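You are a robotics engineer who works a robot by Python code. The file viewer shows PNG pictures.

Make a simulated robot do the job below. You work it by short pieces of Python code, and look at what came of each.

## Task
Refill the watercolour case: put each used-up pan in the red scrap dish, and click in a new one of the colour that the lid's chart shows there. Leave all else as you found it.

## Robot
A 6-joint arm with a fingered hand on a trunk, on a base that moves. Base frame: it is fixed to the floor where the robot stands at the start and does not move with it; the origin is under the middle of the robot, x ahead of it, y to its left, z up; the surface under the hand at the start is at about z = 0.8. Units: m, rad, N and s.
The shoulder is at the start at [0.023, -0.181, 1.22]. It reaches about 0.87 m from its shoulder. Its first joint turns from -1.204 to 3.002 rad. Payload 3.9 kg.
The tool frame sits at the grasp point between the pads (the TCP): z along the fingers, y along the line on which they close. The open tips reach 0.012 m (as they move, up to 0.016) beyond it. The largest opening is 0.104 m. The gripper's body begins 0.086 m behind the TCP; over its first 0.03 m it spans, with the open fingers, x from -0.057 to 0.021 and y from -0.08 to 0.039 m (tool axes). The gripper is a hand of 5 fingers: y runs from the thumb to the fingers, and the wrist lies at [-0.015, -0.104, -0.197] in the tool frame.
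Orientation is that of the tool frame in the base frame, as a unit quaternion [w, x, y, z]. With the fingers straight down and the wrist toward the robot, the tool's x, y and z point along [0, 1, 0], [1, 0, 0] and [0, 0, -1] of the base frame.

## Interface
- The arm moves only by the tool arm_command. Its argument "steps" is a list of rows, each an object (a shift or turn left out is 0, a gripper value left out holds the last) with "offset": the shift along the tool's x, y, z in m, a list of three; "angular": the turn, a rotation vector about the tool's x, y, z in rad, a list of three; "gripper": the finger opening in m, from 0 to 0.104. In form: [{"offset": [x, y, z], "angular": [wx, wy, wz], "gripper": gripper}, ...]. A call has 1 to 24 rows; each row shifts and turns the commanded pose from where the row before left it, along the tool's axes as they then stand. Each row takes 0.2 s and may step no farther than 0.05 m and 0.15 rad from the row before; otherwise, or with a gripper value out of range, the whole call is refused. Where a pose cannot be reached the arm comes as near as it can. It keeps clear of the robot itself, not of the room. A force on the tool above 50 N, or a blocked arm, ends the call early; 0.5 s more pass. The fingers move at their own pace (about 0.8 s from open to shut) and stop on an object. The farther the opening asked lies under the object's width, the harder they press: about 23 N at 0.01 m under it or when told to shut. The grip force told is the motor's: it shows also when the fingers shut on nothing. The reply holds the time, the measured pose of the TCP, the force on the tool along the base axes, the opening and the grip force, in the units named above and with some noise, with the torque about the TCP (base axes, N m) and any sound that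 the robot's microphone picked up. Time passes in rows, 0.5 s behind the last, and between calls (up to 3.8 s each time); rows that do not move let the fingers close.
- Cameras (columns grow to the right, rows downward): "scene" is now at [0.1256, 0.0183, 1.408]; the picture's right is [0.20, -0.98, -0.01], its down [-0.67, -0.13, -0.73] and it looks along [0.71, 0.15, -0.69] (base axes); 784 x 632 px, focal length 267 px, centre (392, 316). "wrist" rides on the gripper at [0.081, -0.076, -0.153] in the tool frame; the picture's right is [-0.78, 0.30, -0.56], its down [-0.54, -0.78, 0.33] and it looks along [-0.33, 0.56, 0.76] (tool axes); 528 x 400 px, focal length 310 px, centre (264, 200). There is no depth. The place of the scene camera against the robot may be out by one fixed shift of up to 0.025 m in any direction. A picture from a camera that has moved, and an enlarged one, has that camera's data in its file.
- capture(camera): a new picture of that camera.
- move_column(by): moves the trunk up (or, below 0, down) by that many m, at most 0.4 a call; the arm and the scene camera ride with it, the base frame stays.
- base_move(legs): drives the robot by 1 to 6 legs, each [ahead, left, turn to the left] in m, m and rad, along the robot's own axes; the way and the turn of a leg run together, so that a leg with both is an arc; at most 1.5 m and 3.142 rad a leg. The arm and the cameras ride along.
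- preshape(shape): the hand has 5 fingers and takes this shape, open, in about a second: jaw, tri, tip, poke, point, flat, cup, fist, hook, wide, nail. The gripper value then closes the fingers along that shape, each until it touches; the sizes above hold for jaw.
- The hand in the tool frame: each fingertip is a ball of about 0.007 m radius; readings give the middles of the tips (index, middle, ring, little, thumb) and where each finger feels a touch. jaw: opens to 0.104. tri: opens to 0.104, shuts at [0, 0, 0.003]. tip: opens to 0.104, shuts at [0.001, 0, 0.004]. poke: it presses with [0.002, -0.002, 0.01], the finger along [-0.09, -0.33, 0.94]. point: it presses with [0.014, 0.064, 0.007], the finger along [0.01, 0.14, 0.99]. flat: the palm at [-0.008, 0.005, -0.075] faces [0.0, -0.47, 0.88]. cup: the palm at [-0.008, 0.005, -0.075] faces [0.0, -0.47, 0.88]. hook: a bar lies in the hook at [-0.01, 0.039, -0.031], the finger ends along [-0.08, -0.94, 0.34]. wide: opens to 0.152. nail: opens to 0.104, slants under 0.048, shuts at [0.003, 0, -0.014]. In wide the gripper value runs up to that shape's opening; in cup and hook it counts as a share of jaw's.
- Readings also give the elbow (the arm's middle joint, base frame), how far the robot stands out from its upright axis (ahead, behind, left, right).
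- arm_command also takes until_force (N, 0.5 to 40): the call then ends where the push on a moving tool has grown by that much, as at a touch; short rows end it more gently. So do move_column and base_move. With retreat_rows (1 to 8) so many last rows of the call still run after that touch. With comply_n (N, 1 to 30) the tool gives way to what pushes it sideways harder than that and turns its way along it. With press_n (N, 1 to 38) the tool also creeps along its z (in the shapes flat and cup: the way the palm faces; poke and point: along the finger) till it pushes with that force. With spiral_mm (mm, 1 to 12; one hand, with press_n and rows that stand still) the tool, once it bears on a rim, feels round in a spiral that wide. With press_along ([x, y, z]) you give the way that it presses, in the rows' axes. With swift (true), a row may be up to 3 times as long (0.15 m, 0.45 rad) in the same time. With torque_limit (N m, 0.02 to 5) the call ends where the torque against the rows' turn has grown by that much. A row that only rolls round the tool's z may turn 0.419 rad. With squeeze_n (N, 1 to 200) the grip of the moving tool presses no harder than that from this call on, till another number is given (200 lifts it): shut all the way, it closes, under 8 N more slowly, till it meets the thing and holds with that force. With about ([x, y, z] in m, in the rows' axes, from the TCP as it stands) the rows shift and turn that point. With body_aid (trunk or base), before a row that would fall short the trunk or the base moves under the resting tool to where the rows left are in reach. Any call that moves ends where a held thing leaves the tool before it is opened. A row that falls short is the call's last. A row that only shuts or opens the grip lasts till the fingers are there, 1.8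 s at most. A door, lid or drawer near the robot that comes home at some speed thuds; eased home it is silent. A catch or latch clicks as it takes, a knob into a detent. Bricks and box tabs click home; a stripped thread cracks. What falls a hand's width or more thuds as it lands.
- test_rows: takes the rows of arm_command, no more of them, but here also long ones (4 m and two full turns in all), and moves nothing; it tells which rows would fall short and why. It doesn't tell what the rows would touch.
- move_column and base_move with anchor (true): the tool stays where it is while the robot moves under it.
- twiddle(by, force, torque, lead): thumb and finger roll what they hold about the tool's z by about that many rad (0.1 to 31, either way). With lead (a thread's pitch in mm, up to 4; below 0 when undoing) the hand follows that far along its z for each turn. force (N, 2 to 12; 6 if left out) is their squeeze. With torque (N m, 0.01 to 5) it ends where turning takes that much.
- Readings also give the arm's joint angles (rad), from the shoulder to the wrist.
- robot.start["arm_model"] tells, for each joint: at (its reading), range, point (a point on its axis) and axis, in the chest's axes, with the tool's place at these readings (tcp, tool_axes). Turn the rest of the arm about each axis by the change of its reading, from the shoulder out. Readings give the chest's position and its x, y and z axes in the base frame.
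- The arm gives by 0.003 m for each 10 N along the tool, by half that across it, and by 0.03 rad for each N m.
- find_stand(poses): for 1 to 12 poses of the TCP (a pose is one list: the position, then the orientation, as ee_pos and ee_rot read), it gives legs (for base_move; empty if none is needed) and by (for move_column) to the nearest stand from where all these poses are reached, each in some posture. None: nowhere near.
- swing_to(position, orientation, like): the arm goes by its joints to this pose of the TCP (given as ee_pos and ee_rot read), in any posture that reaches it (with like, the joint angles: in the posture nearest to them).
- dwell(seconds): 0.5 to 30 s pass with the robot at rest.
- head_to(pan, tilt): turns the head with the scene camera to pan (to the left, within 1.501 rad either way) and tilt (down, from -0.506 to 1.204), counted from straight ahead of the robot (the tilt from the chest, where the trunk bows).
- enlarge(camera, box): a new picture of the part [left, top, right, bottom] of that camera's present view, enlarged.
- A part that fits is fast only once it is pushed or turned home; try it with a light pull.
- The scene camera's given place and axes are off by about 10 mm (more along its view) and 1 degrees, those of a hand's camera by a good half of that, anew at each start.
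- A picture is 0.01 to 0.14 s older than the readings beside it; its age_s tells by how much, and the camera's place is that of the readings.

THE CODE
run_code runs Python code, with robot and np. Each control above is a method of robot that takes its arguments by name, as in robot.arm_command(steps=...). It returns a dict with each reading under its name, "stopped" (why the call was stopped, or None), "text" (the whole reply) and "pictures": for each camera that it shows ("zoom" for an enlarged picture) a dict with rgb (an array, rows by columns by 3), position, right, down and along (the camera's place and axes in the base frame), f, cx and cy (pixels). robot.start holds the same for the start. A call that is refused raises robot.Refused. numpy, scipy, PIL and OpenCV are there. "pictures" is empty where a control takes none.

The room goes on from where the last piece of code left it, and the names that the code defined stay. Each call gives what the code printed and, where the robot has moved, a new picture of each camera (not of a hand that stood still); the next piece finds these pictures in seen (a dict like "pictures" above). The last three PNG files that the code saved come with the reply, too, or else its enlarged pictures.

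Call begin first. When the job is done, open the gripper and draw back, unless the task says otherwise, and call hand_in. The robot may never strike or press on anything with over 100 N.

Request:
begin()

```text
The code runs in /workdir/runs/start0.
t: 0.0
ee_pos: [0.4855, -0.2939, 1.0651]
ee_rot: [0.0, 0.707, 0.707, 0.001]
contact_force: [0.8, -0.1, 0.4]
torque: [-0.02, -0.02, 0.0]
grip_width: 0.1039
finger_force: 0.1
shape: jaw
fingertips: [[0.0063, 0.0582, 0.0028], [-0.0106, 0.0587, 0.0032], [-0.0279, 0.0595, 0.0003], [-0.043, 0.0566, -0.0187], [0.0, -0.0589, 0.0021]]
joint angles: [-0.314, 2.354, 0.0, 2.244, 1.019, -0.461, 1.468]
elbow: [0.1331, -0.4187, 1.43]
trunk travel left (down, up): [-0.325, 0.132]
robot x, y, heading: [-0.0006, -0.0025, 0.001]
stands out: [0.561, 0.284, 0.284, 0.5]
chest position: [-0.0172, -0.0038, 1.221]
chest axes: [[0.9988, 0.0002, -0.0483], [0.0, 1.0, 0.0032], [0.0483, -0.0032, 0.9988]]
head pan, tilt: [0.201, 0.709]
at 0 s; pictures: scene, wrist
```

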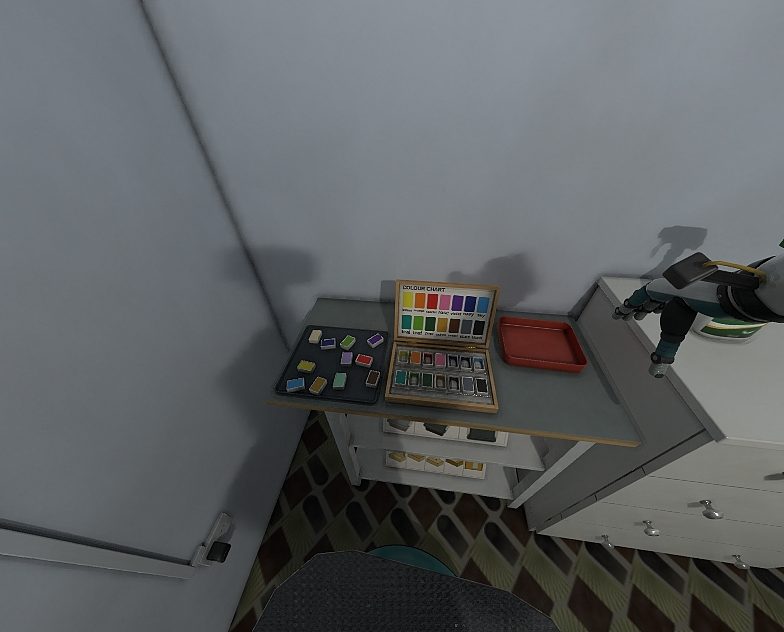

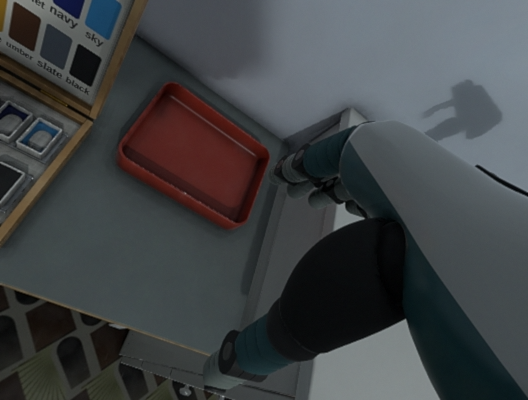

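```python
import numpy as np
from PIL import Image
print(robot.start.keys())
print(robot.start['arm_model'])
for k,v in robot.start['pictures'].items():
    print(k,{a:b for a,b in v.items() if a!='rgb'})
def sv(p,name,scale=1):
    im=Image.fromarray(p['rgb'])
    if scale!=1: im=im.resize((int(im.width*scale),int(im.height*scale)),Image.LANCZOS)
    im.save(name)
r=robot.enlarge(camera='scene',box=[380,275,510,415]); z1=r['pictures']['zoom']; sv(z1,'a.png'); print(r['text'])
r=robot.enlarge(camera='scene',box=[265,310,395,415]); z2=r['pictures']['zoom']; sv(z2,'b.png')
print({a:b for a,b in z1.items() if a!='rgb'}, z1['rgb'].shape)
```

```text
dict_keys(['stopped', 'text', 't', 'ee_pos', 'ee_rot', 'contact_force', 'torque', 'grip_width', 'finger_force', 'shape', 'fingertips', 'joint angles', 'elbow', 'trunk travel left (down, up)', 'robot x, y, heading', 'stands out', 'chest position', 'chest axes', 'head pan, tilt', 'pictures', 'arm_model'])
{'at': [-0.31433, 2.35462, 0.0, 2.2438, 1.01927, -0.46147, 1.46765], 'range': [[-1.15192, 2.96706], [-0.40143, 2.56563], [0.0, 0.0], [0.03491, 2.51327], [-2.86234, 2.86234], [-2.00713, 2.00713], [-3.00197, 3.00197]], 'point': [[0.0389, -0.1077, 0.0014], [0.0388, -0.1774, 0.0016], [0.0604, -0.2475, 0.0685], [0.1392, -0.4111, 0.2154], [0.221, -0.385, 0.1613], [0.3936, -0.3006, 0.0644], [0.4288, -0.3009, 0.0221]], 'axis': [[-0.0002, -1.0, 0.0032], [-0.9513, 0.0011, 0.3083], [0.0, 0.0, 0.0], [0.2184, 0.7081, 0.6714], [0.6083, 0.4393, -0.6611], [0.7644, -0.0998, 0.637], [0.6398, -0.0042, -0.7685]], 'slides': [False, False, False, False, False, False, False], 'tcp': [0.5075, -0.2867, -0.1276], 'tool_axes': [[0.0002, 1.0, -0.0053], [0.9988, 0.0001, 0.0485], [0.0485, -0.0053, -0.9988]]}
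scene {'position': array([0.1256, 0.0183, 1.408 ]), 'right': array([ 0.1988, -0.98  , -0.0128]), 'down': array([-0.674 , -0.1272, -0.7277]), 'along': array([ 0.7115,  0.1533, -0.6857]), 'f': 267.2, 'cx': 392.0, 'cy': 316.0, 'age_s': 0.05}
wrist {'position': array([ 0.4082, -0.2121,  1.2188]), 'right': array([ 0.2978, -0.7773,  0.5541]), 'down': array([-0.7767, -0.5348, -0.3328]), 'along': array([ 0.5551, -0.3312, -0.763 ]), 'f': 310.4, 'cx': 264.0, 'cy': 200.0, 'age_s': 0.029}
4.51 times; it has an f, cx and cy of its own
{'position': array([0.1256, 0.0183, 1.408 ]), 'right': array([ 0.1988, -0.98  , -0.0128]), 'down': array([-0.674 , -0.1272, -0.7277]), 'along': array([ 0.7115,  0.1533, -0.6857]), 'f': 1206.0, 'cx': 152.7, 'cy': 185.1, 'age_s': 0.05} (632, 784, 3)
at 0 s; pictures: a.png, b.png
```

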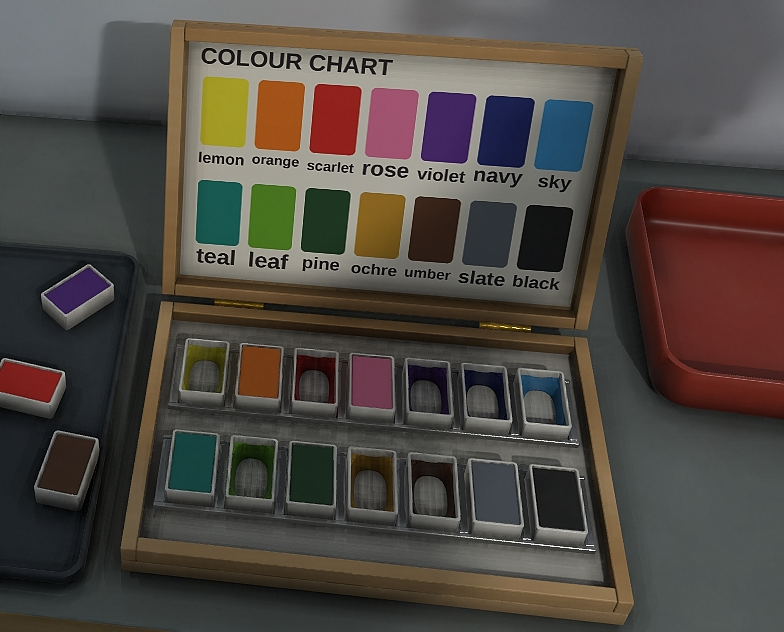

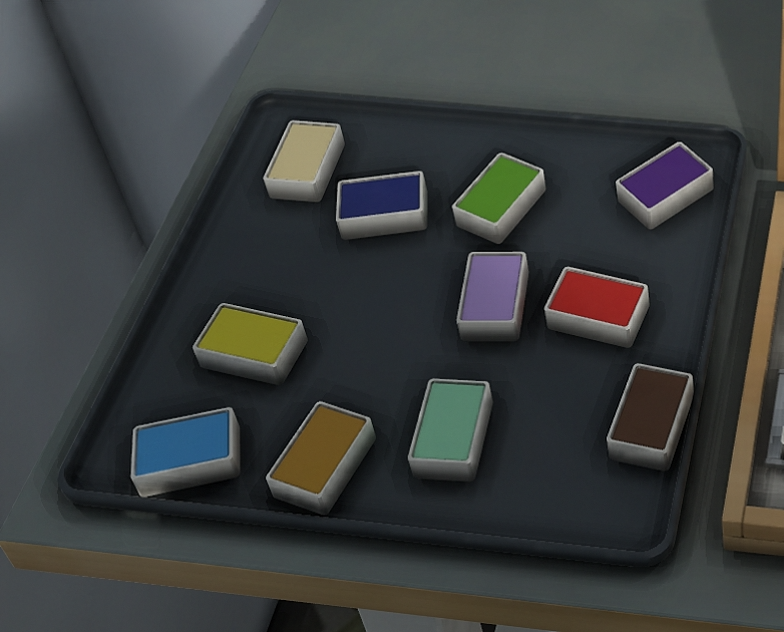

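```python
r=robot.enlarge(camera='scene',box=[385,340,450,405]); z3=r['pictures']['zoom']; sv(z3,'a.png'); print(r['text'])
r=robot.enlarge(camera='scene',box=[435,345,500,410]); z4=r['pictures']['zoom']; sv(z4,'b.png')
r=robot.enlarge(camera='scene',box=[255,270,650,510]); z5=r['pictures']['zoom']; sv(z5,'c.png')
def ray(p,u,v):
    d=p['along']+p['right']*(u-p['cx'])/p['f']+p['down']*(v-p['cy'])/p['f']
    return np.array(p['position']),d/np.linalg.norm(d)
def onz(p,u,v,z):
    o,d=ray(p,u,v); return o+d*(z-o[2])/d[2]
def proj(p,X):
    d=np.array(X)-p['position']; return np.array([p['cx']+p['f']*d@p['right']/(d@p['along']),p['cy']+p['f']*d@p['down']/(d@p['along'])])
S0=robot.start['pictures']['scene']
for n,(u,v) in dict(tl=(318,297),fl=(268,402),fr=(640,443),dish=(543,343)).items(): print(n,onz(S0,u,v,0.8))
for n,(u,v) in dict(lemon=(204,372),sky=(543,400),teal=(193,462),black=(557,500),cfl=(122,560),cfr=(632,607),cbl=(160,303),cbr=(590,340)).items(): print(n,onz(z1,u,v,0.82))
```

```text
9.72 times; it has an f, cx and cy of its own
tl [0.80493067 0.43663298 0.8       ]
fl [0.39322811 0.39558329 0.8       ]
fr [ 0.46102702 -0.45759687  0.8       ]
dish [ 0.72509114 -0.30960669  0.8       ]
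lemon [0.57854977 0.0859298  0.82      ]
sky [ 0.59609033 -0.11553174  0.82      ]
teal [0.51386842 0.08125275 0.82      ]
black [ 0.52794956 -0.12098157  0.82      ]
cfl [0.44612597 0.10776873 0.82      ]
cfr [ 0.47062763 -0.15627846  0.82      ]
cbl [0.6280659  0.12312039 0.82      ]
cbr [ 0.64849031 -0.1455321   0.82      ]
at 0 s; pictures: a.png, b.png, c.png
```

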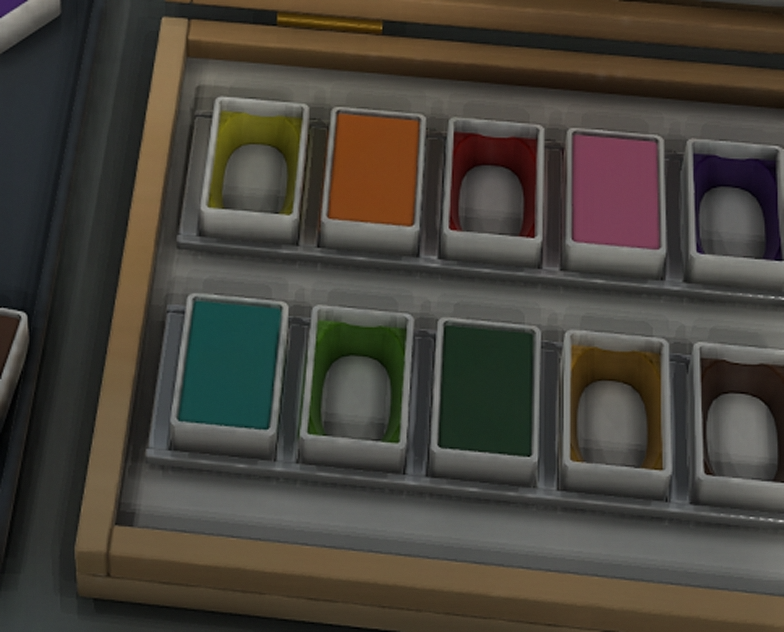

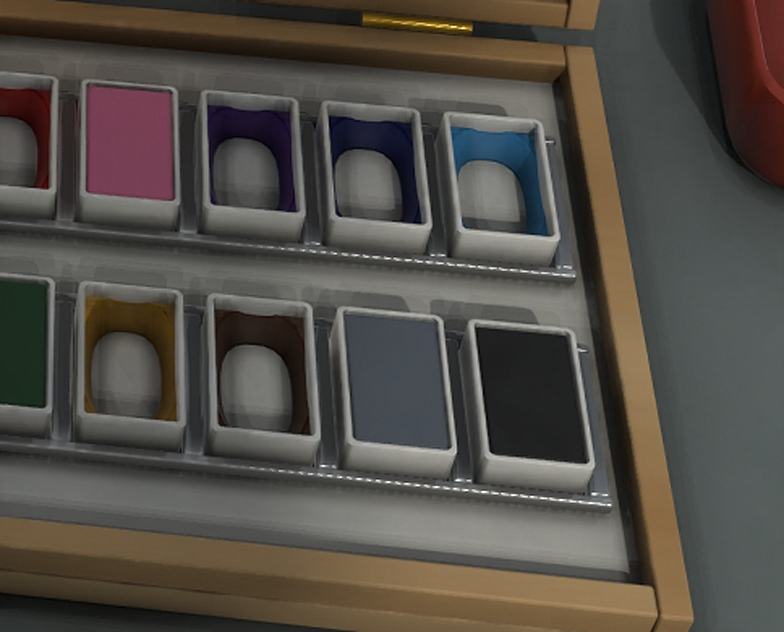

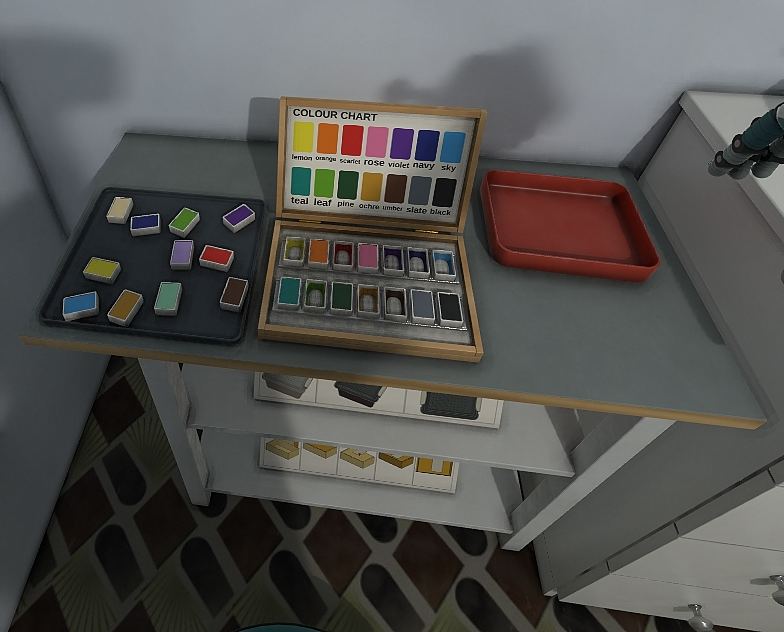

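```python
from scipy.spatial.transform import Rotation as Rot
import cv2, time
def q2R(q): return Rot.from_quat([q[1],q[2],q[3],q[0]]).as_matrix()
def R2q(R):
    q=Rot.from_matrix(R).as_quat(); return [q[3],q[0],q[1],q[2]]
R0=np.array([[0,1,0],[1,0,0],[0,0,-1.]]).T
def Rz(a): return Rot.from_euler('z',a).as_matrix()
last=robot.start
def show(r,keys=('t','stopped','ee_pos','ee_rot','contact_force','torque','grip_width','finger_force')):
    print({k:(np.round(r[k],4).tolist() if isinstance(r.get(k),(list,np.ndarray)) else r.get(k)) for k in keys})
for s in ['nail','tri','tip']:
    r=robot.preshape(shape=s); print(r['text'])
    for g in [0.06,0.04,0.02]:
        r=robot.arm_command(steps=[{'gripper':g}]); print(s,g,r['grip_width'],r['fingertips'])
r=robot.arm_command(steps=[{'gripper':0.05}]); print(r['text']); last=r
r=robot.enlarge(camera='scene',box=[590,230,784,400]); sv(r['pictures']['zoom'],'a.png')
```

```text
t: 0.9
ee_pos: [0.4855, -0.2938, 1.065]
ee_rot: [-0.001, 0.707, 0.707, 0.0]
contact_force: [0.7, 0.0, 0.4]
torque: [-0.02, 0.0, -0.02]
grip_width: 0.1029
finger_force: 0.0
shape: nail
fingertips: [[0.0013, 0.0575, 0.0033], [-0.0091, -0.0045, -0.0422], [-0.0251, -0.0075, -0.0506], [-0.0373, -0.0092, -0.0555], [0.0, -0.0589, 0.0021]]
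joint angles: [-0.314, 2.356, 0.0, 2.243, 1.021, -0.461, 1.468]
elbow: [0.1336, -0.4145, 1.4273]
trunk travel left (down, up): [-0.325, 0.132]
robot x, y, heading: [-0.0006, -0.0025, 0.001]
stands out: [0.552, 0.284, 0.284, 0.499]
chest position: [-0.0172, -0.0038, 1.221]
chest axes: [[0.9988, 0.0002, -0.0483], [0.0, 1.0, 0.0032], [0.0483, -0.0032, 0.9988]]
head pan, tilt: [0.201, 0.709]
nail 0.06 0.0598 [[0.0, 0.0374, -0.0053], [-0.0091, -0.0042, -0.0467], [-0.0251, -0.0069, -0.0548], [-0.0363, -0.0095, -0.0615], [-0.0007, -0.0377, -0.006]]
nail 0.04 0.0397 [[0.0024, 0.0273, -0.0126], [-0.0091, -0.0042, -0.0467], [-0.0251, -0.0069, -0.0548], [-0.0367, -0.0076, -0.0619], [0.0011, -0.0281, -0.0154]]
nail 0.02 0.0204 [[0.0014, 0.0169, -0.0133], [-0.0091, -0.0042, -0.0467], [-0.0251, -0.0069, -0.0548], [-0.0367, -0.0076, -0.0619], [0.0015, -0.0181, -0.0153]]
t: 6.5
ee_pos: [0.485, -0.2931, 1.0662]
ee_rot: [-0.001, 0.707, 0.707, 0.0]
contact_force: [0.4, 0.1, 0.8]
torque: [0.01, -0.03, 0.02]
grip_width: 0.0946
finger_force: 0.0
shape: tri
fingertips: [[0.0079, 0.056, 0.0042], [-0.0089, 0.0532, 0.0033], [-0.0251, -0.0069, -0.0548], [-0.0367, -0.0076, -0.0619], [0.0006, -0.0579, 0.0017]]
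joint angles: [-0.311, 2.36, 0.0, 2.248, 1.025, -0.461, 1.47]
elbow: [0.1346, -0.4137, 1.429]
trunk travel left (down, up): [-0.325, 0.132]
robot x, y, heading: [-0.0006, -0.0025, 0.001]
stands out: [0.559, 0.284, 0.284, 0.498]
chest position: [-0.0172, -0.0038, 1.221]
chest axes: [[0.9988, 0.0002, -0.0483], [0.0, 1.0, 0.0032], [0.0483, -0.0032, 0.9988]]
head pan, tilt: [0.201, 0.709]
tri 0.06 0.0604 [[0.0078, 0.0368, 0.0035], [-0.0089, 0.0371, 0.004], [-0.0251, -0.0069, -0.0548], [-0.0361, -0.0079, -0.0619], [-0.0005, -0.0388, 0.0024]]
tri 0.04 0.0402 [[0.0087, 0.0269, 0.0039], [-0.0095, 0.0269, 0.0032], [-0.0251, -0.0069, -0.0548], [-0.0363, -0.0078, -0.0621], [-0.0004, -0.0269, 0.0027]]
tri 0.02 0.0182 [[0.0093, 0.015, 0.0046], [-0.0093, 0.0158, 0.0033], [-0.0251, -0.0075, -0.0568], [-0.0359, -0.008, -0.0635], [-0.0003, -0.0132, 0.0015]]
t: 11.8
ee_pos: [0.4849, -0.2931, 1.0663]
ee_rot: [-0.001, 0.707, 0.707, 0.0]
contact_force: [0.3, 0.4, 0.7]
torque: [-0.01, 0.0, -0.02]
grip_width: 0.0945
finger_force: 0.1
shape: tip
fingertips: [[0.0011, 0.0565, 0.003], [-0.0089, -0.0031, -0.0452], [-0.025, -0.0067, -0.0549], [-0.0356, -0.0074, -0.0621], [0.0, -0.0589, 0.0028]]
joint angles: [-0.311, 2.36, 0.0, 2.248, 1.025, -0.461, 1.47]
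elbow: [0.1346, -0.4137, 1.429]
trunk travel left (down, up): [-0.325, 0.132]
robot x, y, heading: [-0.0006, -0.0025, 0.001]
stands out: [0.551, 0.284, 0.284, 0.498]
chest position: [-0.0172, -0.0038, 1.221]
chest axes: [[0.9988, 0.0002, -0.0483], [0.0, 1.0, 0.0032], [0.0483, -0.0032, 0.9988]]
head pan, tilt: [0.201, 0.709]
tip 0.06 0.0597 [[-0.0001, 0.0345, 0.0042], [-0.0092, -0.005, -0.0468], [-0.025, -0.0067, -0.0549], [-0.0356, -0.0074, -0.0621], [0.0006, -0.0379, 0.0026]]
tip 0.04 0.0372 [[0.0, 0.0253, 0.0042], [-0.0092, -0.005, -0.0468], [-0.025, -0.0067, -0.0549], [-0.0371, -0.008, -0.062], [0.0002, -0.0275, 0.0034]]
tip 0.02 0.0209 [[0.0001, 0.0168, 0.0038], [-0.0092, -0.0027, -0.0482], [-0.025, -0.0067, -0.0549], [-0.0371, -0.008, -0.062], [0.0, -0.0186, 0.0031]]
t: 17.0
ee_pos: [0.4849, -0.2931, 1.0662]
ee_rot: [-0.001, 0.707, 0.707, 0.0]
contact_force: [0.1, 0.2, -0.2]
mean force: [-0.1, -0.3, 0.14]
torque: [0.01, -0.01, 0.02]
grip_width: 0.0487
finger_force: 0.1
shape: tip
fingertips: [[-0.0001, 0.0325, 0.0039], [-0.0092, -0.0033, -0.0467], [-0.025, -0.0067, -0.0549], [-0.0371, -0.008, -0.062], [0.0002, -0.033, 0.0017]]
joint angles: [-0.311, 2.36, 0.0, 2.248, 1.025, -0.461, 1.47]
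elbow: [0.1346, -0.4137, 1.429]
joints allow a turn about the tool's z of: [0.349, -0.175]
trunk travel left (down, up): [-0.325, 0.132]
robot x, y, heading: [-0.0006, -0.0025, 0.001]
stands out: [0.539, 0.284, 0.284, 0.498]
chest position: [-0.0172, -0.0038, 1.221]
chest axes: [[0.9988, 0.0002, -0.0483], [0.0, 1.0, 0.0032], [0.0483, -0.0032, 0.9988]]
head pan, tilt: [0.201, 0.709]
at 17 s; pictures: scene, wrist, a.png
```

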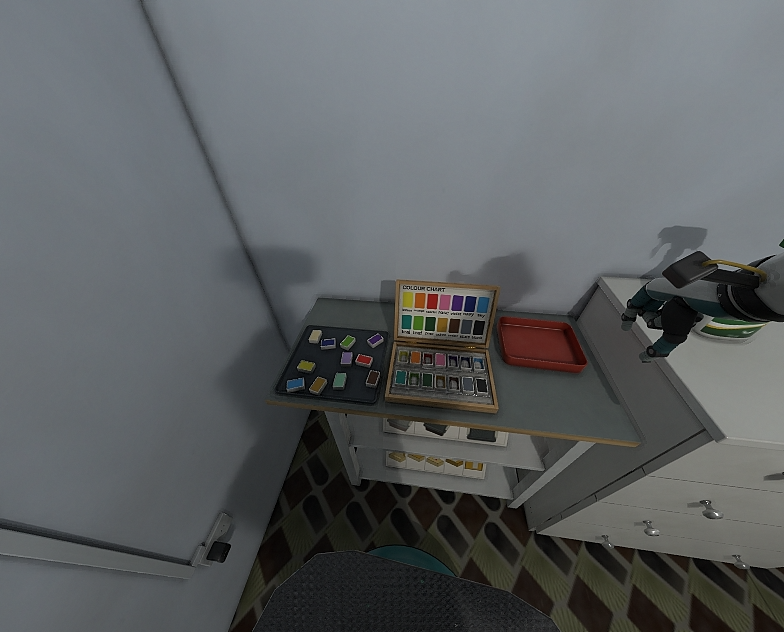

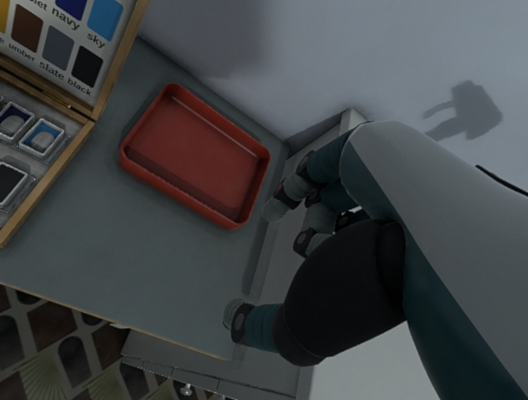

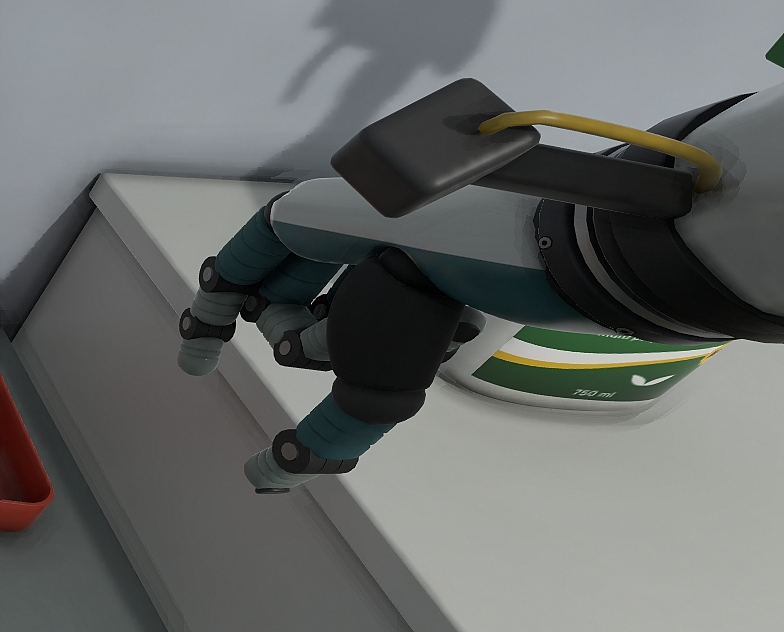

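```python
from scipy.optimize import least_squares
AM=robot.start['arm_model']
at=np.array(AM['at']); JP=np.array(AM['point']); JA=np.array(AM['axis']); JR=np.array(AM['range'])
def fk(q,chest=None,full=False):
    cp,cR=chest if chest is not None else (np.array(last['chest position']),np.array(last['chest axes']).T)
    R=np.eye(3); t=np.zeros(3); pts=[]
    for i in range(7):
        pts.append(cp+cR@(R@JP[i]+t))
        if i==2: continue
        Ri=Rot.from_rotvec(JA[i]/np.linalg.norm(JA[i])*(q[i]-at[i])).as_matrix()
        t=t+R@(JP[i]-Ri@JP[i]); R=R@Ri
    p=cp+cR@(R@np.array(AM['tcp'])+t); Rt=cR@R@np.array(AM['tool_axes']).T
    return (p,Rt,np.array(pts)) if full else (p,Rt)
print(fk(last['joint angles'],full=True), last['ee_pos'])
idx=[0,1,3,4,5,6]
def ik(p,R,q0=None,chest=None):
    q0=np.array(last['joint angles'] if q0 is None else q0,float)
    def f(x):
        q=np.zeros(7); q[idx]=x; a,B=fk(q,chest)
        return np.r_[a-p,0.2*Rot.from_matrix(B@R.T).as_rotvec()]
    s=least_squares(f,np.clip(q0[idx],JR[idx,0]+1e-3,JR[idx,1]-1e-3),bounds=(JR[idx,0],JR[idx,1]))
    q=np.zeros(7); q[idx]=s.x
    return q,np.linalg.norm(s.fun)
for p in [(0.52,-0.02,0.98),(0.58,0.085,0.82),(0.59,-0.115,0.82),(0.52,0.05,0.82),(0.68,-0.3,0.86),(0.46,0.33,0.815),(0.62,0.3,0.815),(0.63,0.18,0.815)]:
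    print(p)
    for a in [-60,-30,0,30,60,90]:
        q,e=ik(np.array(p),Rz(np.radians(a))@R0); print('   ',a,q.round(2),round(e,4),fk(q,full=True)[2][3].round(2))
```

```text
(array([ 0.48247815, -0.28841992,  1.06896257]), array([[ 8.13879984e-04,  9.99941869e-01, -1.92317323e-03],
       [ 1.00001840e+00, -7.27908800e-04, -1.00419896e-03],
       [-1.01482913e-03, -1.92184572e-03, -9.99960815e-01]]), array([[ 0.02172094, -0.1114967 ,  1.22017481],
       [ 0.02163078, -0.18119736,  1.22015607],
       [ 0.04635002, -0.25112901,  1.28614372],
       [ 0.13198482, -0.41430106,  1.42964714],
       [ 0.21097119, -0.38787352,  1.37166769],
       [ 0.37839421, -0.30308092,  1.26639433],
       [ 0.41141556, -0.30321952,  1.22237374]])) [0.4849, -0.2931, 1.0662]
(0.52, -0.02, 0.98)
    -60 [-0.54  2.57  0.    2.35  0.46 -0.4   3.  ] 0.2114 [ 0.2  -0.36  1.43]
    -30 [-0.6   2.57  0.    2.33 -0.   -0.52  3.  ] 0.175 [ 0.21 -0.36  1.42]
    0 [-0.66  2.57  0.    2.26 -0.42 -0.55  3.  ] 0.1494 [ 0.22 -0.36  1.41]
    30 [-0.68  2.57  0.    2.2  -0.78 -0.56  2.97] 0.1441 [ 0.23 -0.36  1.41]
    60 [-0.68  2.57  0.    2.11  1.12  0.57  0.6 ] 0.1524 [ 0.23 -0.36  1.41]
    90 [-0.71  2.57  0.    2.06  0.91  0.66  0.37] 0.1521 [ 0.23 -0.36  1.4 ]
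(0.58, 0.085, 0.82)
    -60 [-0.8   2.57  0.    2.14  0.41 -0.19  3.  ] 0.3452 [ 0.25 -0.36  1.38]
    -30 [-0.91  2.57  0.    2.24 -0.31 -0.75  3.  ] 0.3167 [ 0.27 -0.36  1.35]
    0 [-1.    2.57  0.    2.16 -0.64 -0.84  3.  ] 0.2934 [ 0.28 -0.36  1.33]
    30 [-1.01  2.57  0.    2.05  1.59  0.81  0.36] 0.3121 [ 0.28 -0.36  1.33]
    60 [-1.02  2.57  0.    2.02  1.39  0.83  0.13] 0.2992 [ 0.28 -0.36  1.33]
    90 [-1.01  2.57  0.    1.99  1.17  0.82 -0.08] 0.2975 [ 0.28 -0.36  1.33]
(0.59, -0.115, 0.82)
    -60 [-0.94  2.57  0.    1.95  0.4  -0.31  3.  ] 0.2037 [ 0.27 -0.36  1.35]
    -30 [-0.98  2.57  0.    1.97 -0.09 -0.52  3.  ] 0.1732 [ 0.27 -0.36  1.34]
    0 [-1.04  2.57  0.    1.91 -0.51 -0.63  3.  ] 0.1527 [ 0.28 -0.36  1.32]
    30 [-1.08  2.57  0.    1.82 -0.9  -0.67  3.  ] 0.1519 [ 0.29 -0.36  1.31]
    60 [-1.12  2.57  0.    1.72  1.24  0.74  0.38] 0.1553 [ 0.29 -0.36  1.3 ]
    90 [-1.13  2.57  0.    1.66  0.99  0.79  0.17] 0.1587 [ 0.29 -0.36  1.3 ]
(0.52, 0.05, 0.82)
    -60 [-0.81  2.57  0.    2.22  0.38 -0.3   3.  ] 0.2964 [ 0.25 -0.36  1.38]
    -30 [-0.94  2.57  0.    2.29 -0.27 -0.78  3.  ] 0.2636 [ 0.27 -0.36  1.35]
    0 [-1.03  2.57  0.    2.2  -0.62 -0.84  3.  ] 0.2379 [ 0.28 -0.36  1.33]
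    30 [-1.03  2.57  0.    2.13  1.68  0.8   0.24] 0.2614 [ 0.28 -0.36  1.33]
    60 [-1.03  2.57  0.    2.08  1.41  0.79  0.08] 0.246 [ 0.28 -0.36  1.33]
    90 [-1.02  2.57  0.    2.04  1.16  0.78 -0.08] 0.243 [ 0.28 -0.36  1.33]
(0.68, -0.3, 0.86)
    -60 [-1.09  2.57  0.    1.52  0.44 -0.22  3.  ] 0.1268 [ 0.29 -0.36  1.31]
    -30 [-1.09  2.57  0.    1.46  0.02 -0.19  3.  ] 0.0976 [ 0.29 -0.36  1.31]
    0 [-1.08  2.57  0.    1.47 -0.4  -0.29  3.  ] 0.0976 [ 0.28 -0.36  1.31]
    30 [-1.15  2.57  0.    1.34  1.15  0.52  1.02] 0.0895 [ 0.29 -0.36  1.29]
    60 [-1.15  2.57  0.    1.32  0.99  0.64  0.72] 0.0961 [ 0.29 -0.36  1.29]
    90 [-1.15  2.57  0.    1.26  0.74  0.77  0.5 ] 0.1192 [ 0.29 -0.36  1.29]
(0.46, 0.33, 0.815)
    -60 [-0.68  2.57  0.    2.43  0.5  -0.08  3.  ] 0.5077 [ 0.23 -0.36  1.41]
    -30 [-1.06  2.57  0.    2.51 -0.63 -1.08  3.  ] 0.472 [ 0.28 -0.36  1.32]
    0 [-1.05  2.57  0.    2.46 -0.79 -1.03  3.  ] 0.4498 [ 0.28 -0.36  1.32]
    30 [-1.04  2.57  0.    2.38 -0.99 -0.97  2.96] 0.4418 [ 0.28 -0.36  1.32]
    60 [-1.02  2.57  0.    2.41  1.52  0.96 -0.25] 0.4588 [ 0.28 -0.36  1.33]
    90 [-1.    2.57  0.    2.37  1.33  0.89 -0.42] 0.4541 [ 0.28 -0.36  1.33]
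(0.62, 0.3, 0.815)
    -60 [-0.72  2.57  0.    2.2   0.56  0.04  3.  ] 0.533 [ 0.24 -0.36  1.4 ]
    -30 [-0.92  2.57  0.    2.36 -0.55 -0.95  3.  ] 0.5065 [ 0.27 -0.36  1.35]
    0 [-0.96  2.57  0.    2.29 -0.76 -0.95  3.  ] 0.4859 [ 0.27 -0.36  1.34]
    30 [-0.97  2.57  0.    2.2  -0.98 -0.94  3.  ] 0.4786 [ 0.27 -0.36  1.34]
    60 [-0.96  2.57  0.    2.18  1.44  0.93 -0.  ] 0.4917 [ 0.27 -0.36  1.34]
    90 [-0.95  2.57  0.    2.16  1.27  0.91 -0.24] 0.489 [ 0.27 -0.36  1.35]
(0.63, 0.18, 0.815)
    -60 [-0.76  2.57  0.    2.12  0.49 -0.04  3.  ] 0.4407 [ 0.24 -0.36  1.39]
    -30 [-0.91  2.57  0.    2.26 -0.43 -0.83  3.  ] 0.4151 [ 0.27 -0.36  1.36]
    0 [-0.97  2.57  0.    2.19 -0.7  -0.89  3.  ] 0.3937 [ 0.27 -0.36  1.34]
    30 [-1.    2.57  0.    2.1  -0.96 -0.89  3.  ] 0.3866 [ 0.28 -0.36  1.33]
    60 [-0.99  2.57  0.    2.05  1.4   0.89  0.1 ] 0.3985 [ 0.28 -0.36  1.34]
    90 [-0.99  2.57  0.    2.03  1.22  0.88 -0.14] 0.3969 [ 0.28 -0.36  1.34]
at 17 s; pictures: none, as the robot has not moved
```

```python
def pose(p,R): return list(map(float,p))+list(map(float,R2q(R)))
for name,ps in dict(case=[(0.58,0.085,0.82),(0.59,-0.115,0.82),(0.52,0.05,0.82),(0.52,-0.02,0.9)],dish=[(0.68,-0.3,0.86)],tray=[(0.46,0.33,0.815),(0.62,0.3,0.815),(0.63,0.18,0.815)]).items():
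    r=robot.find_stand(poses=[pose(p,R0) for p in ps]); print(name,r['text'])
r=robot.find_stand(poses=[pose(p,R0) for p in [(0.58,0.085,0.82),(0.59,-0.115,0.82),(0.52,0.05,0.82),(0.52,-0.02,0.9),(0.68,-0.3,0.86),(0.46,0.33,0.815),(0.62,0.3,0.815),(0.63,0.18,0.815)]]); print(r['text'])
rng=np.random.default_rng(0)
def ik_all(p,R,chest=None,n=25):
    sols=[]
    for k in range(n):
        q0=rng.uniform(JR[:,0],JR[:,1]+1e-9)
        q,e=ik(np.array(p),R,q0,chest)
        if e<1e-3 and not any(np.abs(q-s).max()<0.05 for s in sols): sols.append(q)
    return sols
for p in [(0.52,-0.02,0.98),(0.58,0.085,0.82),(0.59,-0.115,0.82),(0.46,0.33,0.815),(0.55,-0.3,0.82)]:
    print(p)
    for q in ik_all(p,R0): print('    ',q.round(2),fk(q,full=True)[2][3].round(2))
```

```text
case legs: [[0.0, 0.075, 0.0], [0.0, 0.0, 0.524]]
by: 0.0
dish legs: [[0.075, 0.0, 0.0]]
by: 0.0
tray legs: [[0.0, 0.075, 0.0], [0.0, 0.0, 1.047]]
by: 0.0
legs: None
by: None
(0.52, -0.02, 0.98)
     [ 0.53 -0.37  0.    1.98  2.77  1.79  3.  ] [ 0.19 -0.06  0.96]
(0.58, 0.085, 0.82)
(0.59, -0.115, 0.82)
     [ 0.5  -0.28  0.    1.43 -0.3  -1.25  0.04] [ 0.19 -0.09  0.95]
(0.46, 0.33, 0.815)
(0.55, -0.3, 0.82)
     [ 0.38  0.22  0.    1.65  0.21 -1.33  0.02] [ 0.15 -0.25  0.92]
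at 17 s; pictures: scene, wrist
```

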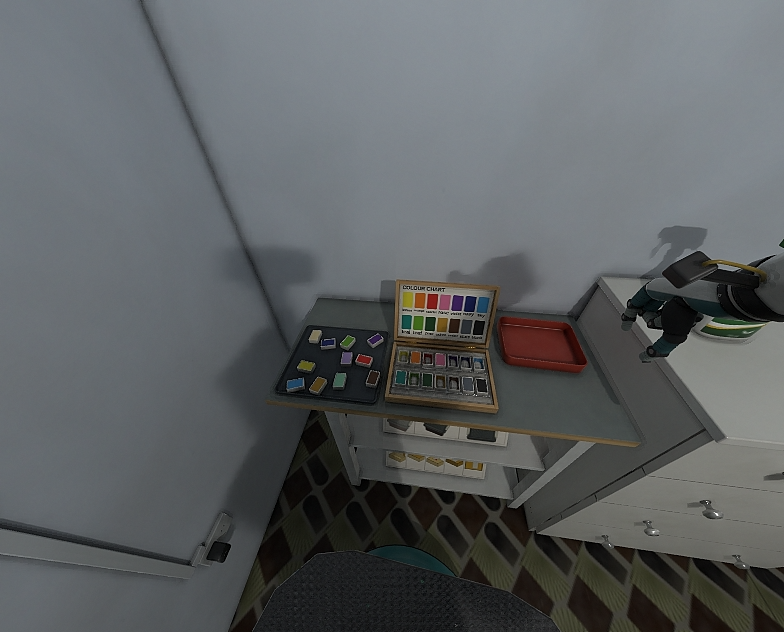

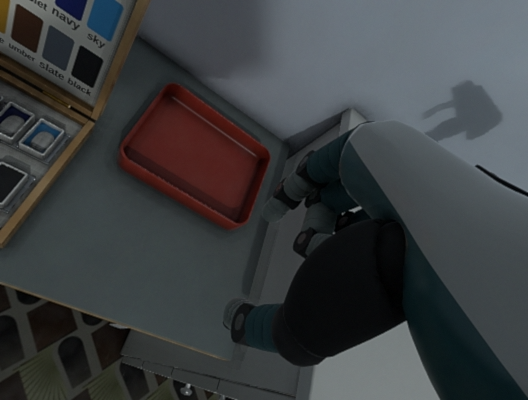

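```python
JAn=JA/np.maximum(np.linalg.norm(JA,axis=1,keepdims=True),1e-9)
Ks=[np.array([[0,-a[2],a[1]],[a[2],0,-a[0]],[-a[1],a[0],0]]) for a in JAn]
TCP0=np.array(AM['tcp']); TA0=np.array(AM['tool_axes']).T
U,_,Vt=np.linalg.svd(TA0); TA0=U@Vt
def fkb(Q):
    n=len(Q); R=np.tile(np.eye(3),(n,1,1)); t=np.zeros((n,3)); P=[];A=[]
    for i in idx:
        P.append(R@JP[i]+t); A.append(R@JAn[i])
        d=(Q[:,i]-at[i])[:,None,None]
        Ri=np.eye(3)+np.sin(d)*Ks[i]+(1-np.cos(d))*(Ks[i]@Ks[i])
        t=t+np.einsum('nij,nj->ni',R,JP[i]-Ri@JP[i]); R=R@Ri
    return R@TCP0+t,R@TA0,np.stack(P,1),np.stack(A,1)
def ikb(Pt,Rt,Q,iters=60):
    Q=Q.copy()
    for it in range(iters):
        p,R,P,A=fkb(Q)
        e=np.c_[Pt-p,0.25*Rot.from_matrix(Rt@R.transpose(0,2,1)).as_rotvec()]
        J=np.concatenate([np.cross(A,p[:,None]-P),0.25*A],2).transpose(0,2,1)
        dq=np.linalg.solve(J.transpose(0,2,1)@J+(1e-3 if it<iters//2 else 1e-5)*np.eye(6),(J.transpose(0,2,1)@e[...,None]))[...,0]
        dq/=np.maximum(1,np.abs(dq).max(1,keepdims=True)/0.4)
        Q[:,idx]=np.clip(Q[:,idx]+dq,JR[idx,0],JR[idx,1])
    p,R,P,A=fkb(Q)
    e=np.c_[Pt-p,0.25*Rot.from_matrix(Rt@R.transpose(0,2,1)).as_rotvec()]
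    return Q,np.linalg.norm(e,axis=1),P
def margin(Q): return np.minimum(Q[:,idx]-JR[idx,0],JR[idx,1]-Q[:,idx]).min(1)
cp0=np.array(last['chest position']); cR0=np.array(last['chest axes']).T
def wmap(z,yaw,seed,cp=cp0,cR=cR0,Rb=R0):
    xs=np.arange(0.75,0.19,-0.05); ys=np.arange(0.2,-0.81,-0.05)
    G=np.array([[x,y,z] for x in xs for y in ys])
    Pt=(G-cp)@cR; Rt=np.tile(cR.T@Rz(np.radians(yaw))@Rb,(len(G),1,1))
    Q,e,P=ikb(Pt,Rt,np.tile(seed,(len(G),1)))
    m=np.where(e<1e-3,margin(Q),-1).reshape(len(xs),-1)
    print('z',z,'yaw',yaw,'  y from 0.2 to -0.8')
    for x,row in zip(xs,m): print('%.2f '%x+' '.join('.' if v<0 else str(min(9,int(v*10))) for v in row))
qU=np.array(last['joint angles']); qD=np.array([0.38,0.22,0,1.65,0.21,-1.33,0.02])
for yaw in [-45,0,45]:
    print('UP');wmap(0.82,yaw,qU); print('DOWN'); wmap(0.82,yaw,qD)
```

```text
UP
z 0.82 yaw -45   y from 0.2 to -0.8
0.75 . . . . . . . . . . . . . . . . . . . . .
0.70 . . . . . . . . . . . . . . . . . . . . .
0.65 . . . . . . . . . . . . . . . . . . . . .
0.60 . . . . . . . . . . . . . . . . . . . . .
0.55 . . . . . . . . . . . . . . . . . . . . .
0.50 . . . . . . . . . . . . 0 0 0 . . . . . .
0.45 . . . . . . . . . . . 0 0 0 1 0 0 . . . .
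0.40 . . . . . . . . . . 0 0 1 1 2 7 8 9 9 8 .
0.35 . . . . . . . . . . 0 0 1 2 . . . . 5 9 6
0.30 . . . . . . . . . . . 0 2 . . . . . . . 9
0.25 . . . . . . . . . . . . . . . . . . . . 2
0.20 . . . . . . . . . . . 0 . . . . . . . . .
DOWN
z 0.82 yaw -45   y from 0.2 to -0.8
0.75 . . . . . . . . . . . . . . . . . . . . .
0.70 . . . . . . . 1 2 3 3 1 . . . . . . . . .
0.65 . . . . . . 0 1 2 3 4 4 5 6 3 . . . . . .
0.60 . . . . . . . 0 1 2 4 5 6 7 7 7 . . . . .
0.55 . . . . . . . 0 1 2 4 5 6 6 7 8 8 4 . . .
0.50 . . . . . . . . 0 2 4 5 5 6 7 7 8 9 5 . .
0.45 . . . . . . . . 0 2 4 4 5 6 7 8 9 9 9 . .
0.40 . . . . . . . . . 1 3 4 4 5 6 7 8 9 9 8 .
0.35 . . . . . . . . . 1 3 3 3 3 . . . . 5 9 6
0.30 . . . . . . . . . 0 1 1 2 . . . . . . . 9
0.25 . . . . . . . . . . 0 0 . . . . . . . . 2
0.20 . . . . . . . . . . . 0 . . . . . . . . .
UP
z 0.82 yaw 0   y from 0.2 to -0.8
0.75 . . . . . . . . . . . . . . . . . . . . .
0.70 . . . . . . . . . . . . . . . . . . . . .
0.65 . . . . . . . . . . . . . . . . . . . . .
0.60 . . . . . . . . . . . . . . . . . . . . .
0.55 . . . . . . . . . . . . . . . . . . . . .
0.50 . . . . . . . . . . 0 . . . 0 . . . . . .
0.45 . . . . . . . . . 0 0 0 1 . . 1 . . . . .
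0.40 . . . . . . . . . 0 0 1 2 5 . 5 8 9 7 . .
0.35 . . . . . . . . . 0 0 2 . . . . . 4 9 . .
0.30 . . . . . . . . . . 1 . . . . . . . 1 6 .
0.25 . . . . . . . . . . . . . . . . . . . 4 .
0.20 . . . . . . . . . . . . . . . . . . . . .
DOWN
z 0.82 yaw 0   y from 0.2 to -0.8
0.75 . . . . . . . . . . . . . . . . . . . . .
0.70 . . . . 0 1 1 2 3 4 5 4 . . . . . . . . .
0.65 . . . . . 0 1 2 3 4 5 6 7 6 . . . . . . .
0.60 . . . . . . 0 2 3 4 5 6 7 8 8 4 . . . . .
0.55 . . . . . . 0 1 3 4 6 7 7 8 8 9 5 . . . .
0.50 . . . . . . . 1 2 4 6 7 7 8 9 9 9 5 . . .
0.45 . . . . . . . 0 2 4 4 5 6 7 8 9 9 9 . . .
0.40 . . . . . . . . 2 3 3 3 4 5 . 5 8 9 7 . .
0.35 . . . . . . . . 1 1 1 2 . . . . . 4 9 . .
0.30 . . . . . . . . 0 0 0 . . . . . . . 1 6 .
0.25 . . . . . . . . . . . . . . . . . . . 4 .
0.20 . . . . . . . . . . . . . . . . . . . . .
UP
z 0.82 yaw 45   y from 0.2 to -0.8
0.75 . . . . . . . . . . . . . . . . . . . . .
0.70 . . . . . . . . . . . . . . . . . . . . .
0.65 . . . . . . . . . . . . . . . . . . . . .
0.60 . . . . . . . . . . . . . . . . . . . . .
0.55 . . . . . . . . . . . . . . . . . . . . .
0.50 . . . . . . . . . . 0 . . . . . . . . . .
0.45 . . . . . . . . . . 0 0 0 . . . . . . . .
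0.40 . . . . . . . . . . . 2 1 8 9 7 5 . . . .
0.35 . . . . . . . . 0 . . . . . 4 7 7 4 . . .
0.30 . . . . . . . . 0 1 . . . . . . 3 6 . . .
0.25 . . . . . . . . . . . . . . . . . 3 . . .
0.20 . . . . . . . . . . . . . . . . . . 4 . .
DOWN
z 0.82 yaw 45   y from 0.2 to -0.8
0.75 . . . . . . . . . . . . . . . . . . . . .
0.70 . . . . . . . . . . . . . . . . . . . . .
0.65 . . . 0 1 2 3 3 4 5 6 . . . . . . . . . .
0.60 . . . . 0 1 2 3 5 5 5 5 6 . . . . . . . .
0.55 . . . . 0 1 2 3 4 4 5 5 5 5 . . . . . . .
0.50 . . . . . 0 2 3 4 4 5 5 6 6 5 3 . . . . .
0.45 . . . . . . 1 3 4 5 6 7 7 7 6 5 . . . . .
0.40 . . . . . . 1 3 3 3 4 5 6 8 9 7 5 . . . .
0.35 . . . . . . 0 1 1 2 2 . . . 4 7 7 4 . . .
0.30 . . . . . . . 0 0 1 . . . . . . 3 6 . . .
0.25 . . . . . . . . . . . . . . . . . 3 . . .
0.20 . . . . . . . . . . . . . . . . . . 4 . .
at 17 s; pictures: none, as the robot has not moved
```

```python
for n,(u,v) in dict(w1=(312,412),w2=(232,630),w3=(270,520),leg1=(355,484),leg2=(515,506),dr1=(530,530),dr2=(780,570)).items(): print(n,onz(S0,u,v,0.0))
look={}
for i,(pan,tilt) in enumerate([(1.45,0.9),(-1.45,0.9),(0,1.2)]):
    r=robot.head_to(pan=pan,tilt=tilt); p=r['pictures'].get('scene') or robot.capture(camera='scene')['pictures']['scene']
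    look[i]=p; sv(p,'abc'[i]+'.png')
r=robot.head_to(pan=0.0,tilt=0.85); last=r
```

```text
w1 [0.73730468 0.61685366 0.        ]
w2 [-0.05769519  0.56071839  0.        ]
w3 [0.24657664 0.59228969 0.        ]
leg1 [0.44655669 0.27613636 0.        ]
leg2 [ 0.5026218  -0.43386466  0.        ]
dr1 [ 0.42855908 -0.48379569  0.        ]
dr2 [ 0.48815332 -1.38428649  0.        ]
at 25 s; pictures: scene, wrist, a.png, b.png, c.png
```

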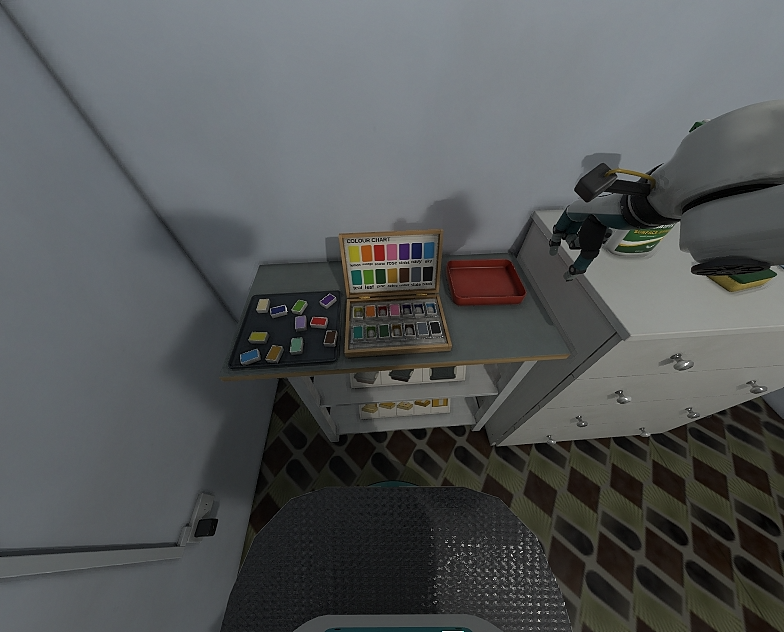

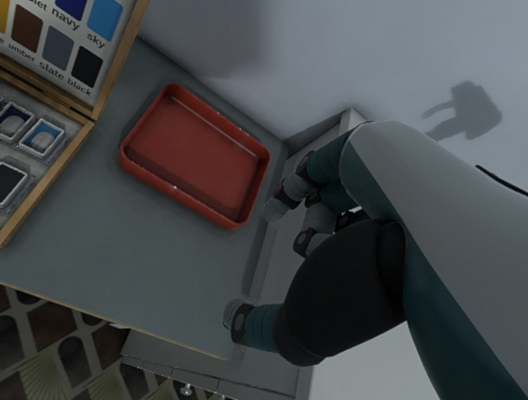

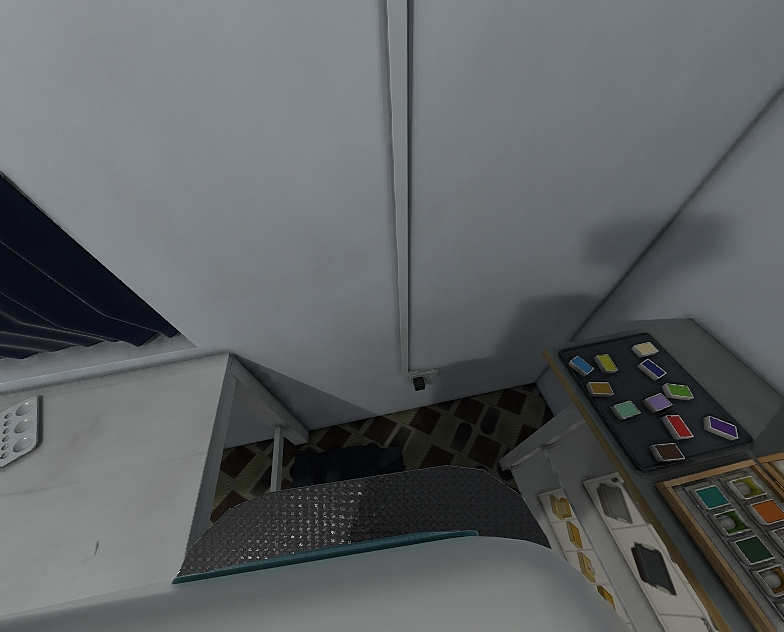

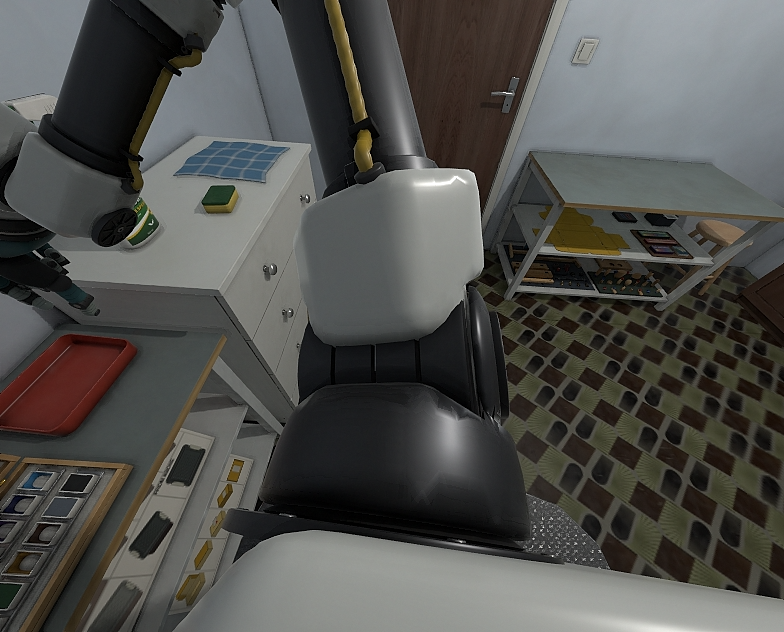

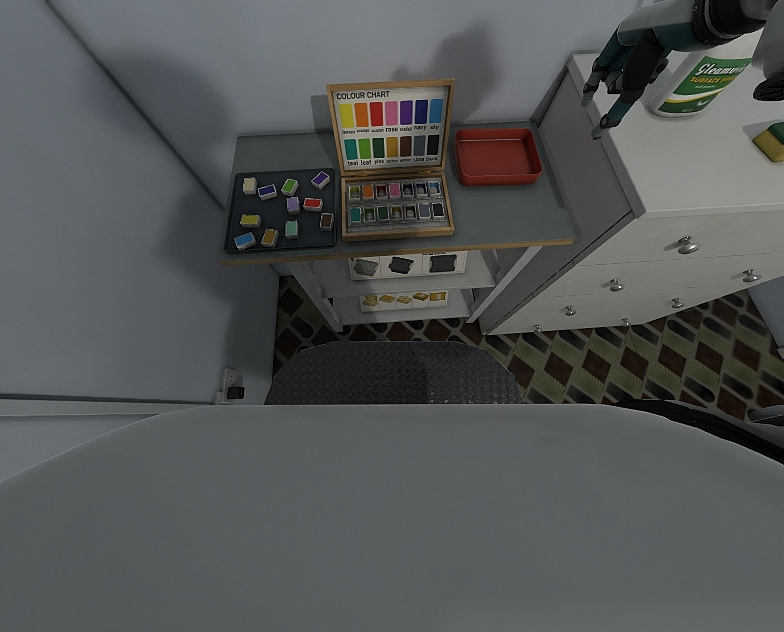

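```python
p=look[0]
for n,(u,v,z) in dict(d1=(295,450,0),d2=(402,448,0),d3=(402,470,0),d1h=(295,450,0.2),d2h=(402,448,0.2),d3h=(402,470,0.2),tleg=(305,440,0),tcorner=(232,352,0.75),tc2=(195,535,0.75),wall1=(380,415,0),wall2=(535,383,0)).items(): print(n,onz(p,u,v,z).round(3))
r=robot.head_to(pan=1.5,tilt=0.75)
r=robot.enlarge(camera='scene',box=[200,380,560,632]); sv(r['pictures']['zoom'],'a.png')
r=robot.head_to(pan=0.0,tilt=0.85); last=r
# tray pans rough (top corners in z2)
tr=dict(navy=[(338,180),(424,172),(426,208),(337,219)],leaf=[(502,153),(545,169),(497,223),(454,203)],violet=[(680,143),(712,173),(650,210),(617,179)],
scarlet=[(566,267),(649,283),(632,327),(545,309)],lemon=[(223,304),(305,319),(283,367),(194,347)],umber=[(640,364),(693,372),(666,449),(608,439)],sky=[(133,427),(236,408),(231,456),(133,479)],ochre=[(323,402),(374,420),(321,494),(267,474)])
trp={}
for n,c in tr.items():
    W=np.array([onz(z2,u,v,0.818) for u,v in c]); e1=(W[1]-W[0]+W[2]-W[3])/2; e2=(W[0]-W[3]+W[1]-W[2])/2
    L,Wd=(e1,e2) if np.linalg.norm(e1)>np.linalg.norm(e2) else (e2,e1)
    yaw=(np.degrees(np.arctan2(L[1],L[0]))+90)%180-90
    trp[n]=(W.mean(0),yaw); print(n,W.mean(0).round(3),round(yaw,1),np.linalg.norm(L).round(4),np.linalg.norm(Wd).round(4))
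```

```text
d1 [-0.474  0.447  0.   ]
d2 [0.04  0.389 0.   ]
d3 [0.027 0.298 0.   ]
d1h [-0.403  0.397  0.2  ]
d2h [0.038 0.346 0.2  ]
d3h [0.026 0.268 0.2  ]
tleg [-0.429  0.487  0.   ]
tcorner [-0.415  0.543  0.75 ]
tc2 [-0.383  0.131  0.75 ]
wall1 [-0.05   0.557  0.   ]
wall2 [ 0.797  0.613 -0.   ]
navy [0.593 0.311 0.818] -70.9 0.042 0.0245
leaf [0.609 0.256 0.818] -18.7 0.0387 0.0254
violet [0.631 0.179 0.818] -40.0 0.0378 0.0263
scarlet [0.554 0.191 0.818] 87.2 0.0409 0.0254
lemon [0.504 0.338 0.818] 87.8 0.042 0.0255
umber [0.502 0.152 0.818] -4.2 0.0398 0.0246
sky [0.446 0.343 0.818] -64.7 0.0414 0.025
ochre [0.455 0.284 0.818] -12.9 0.0387 0.0259
at 29 s; pictures: scene, wrist, a.png
```

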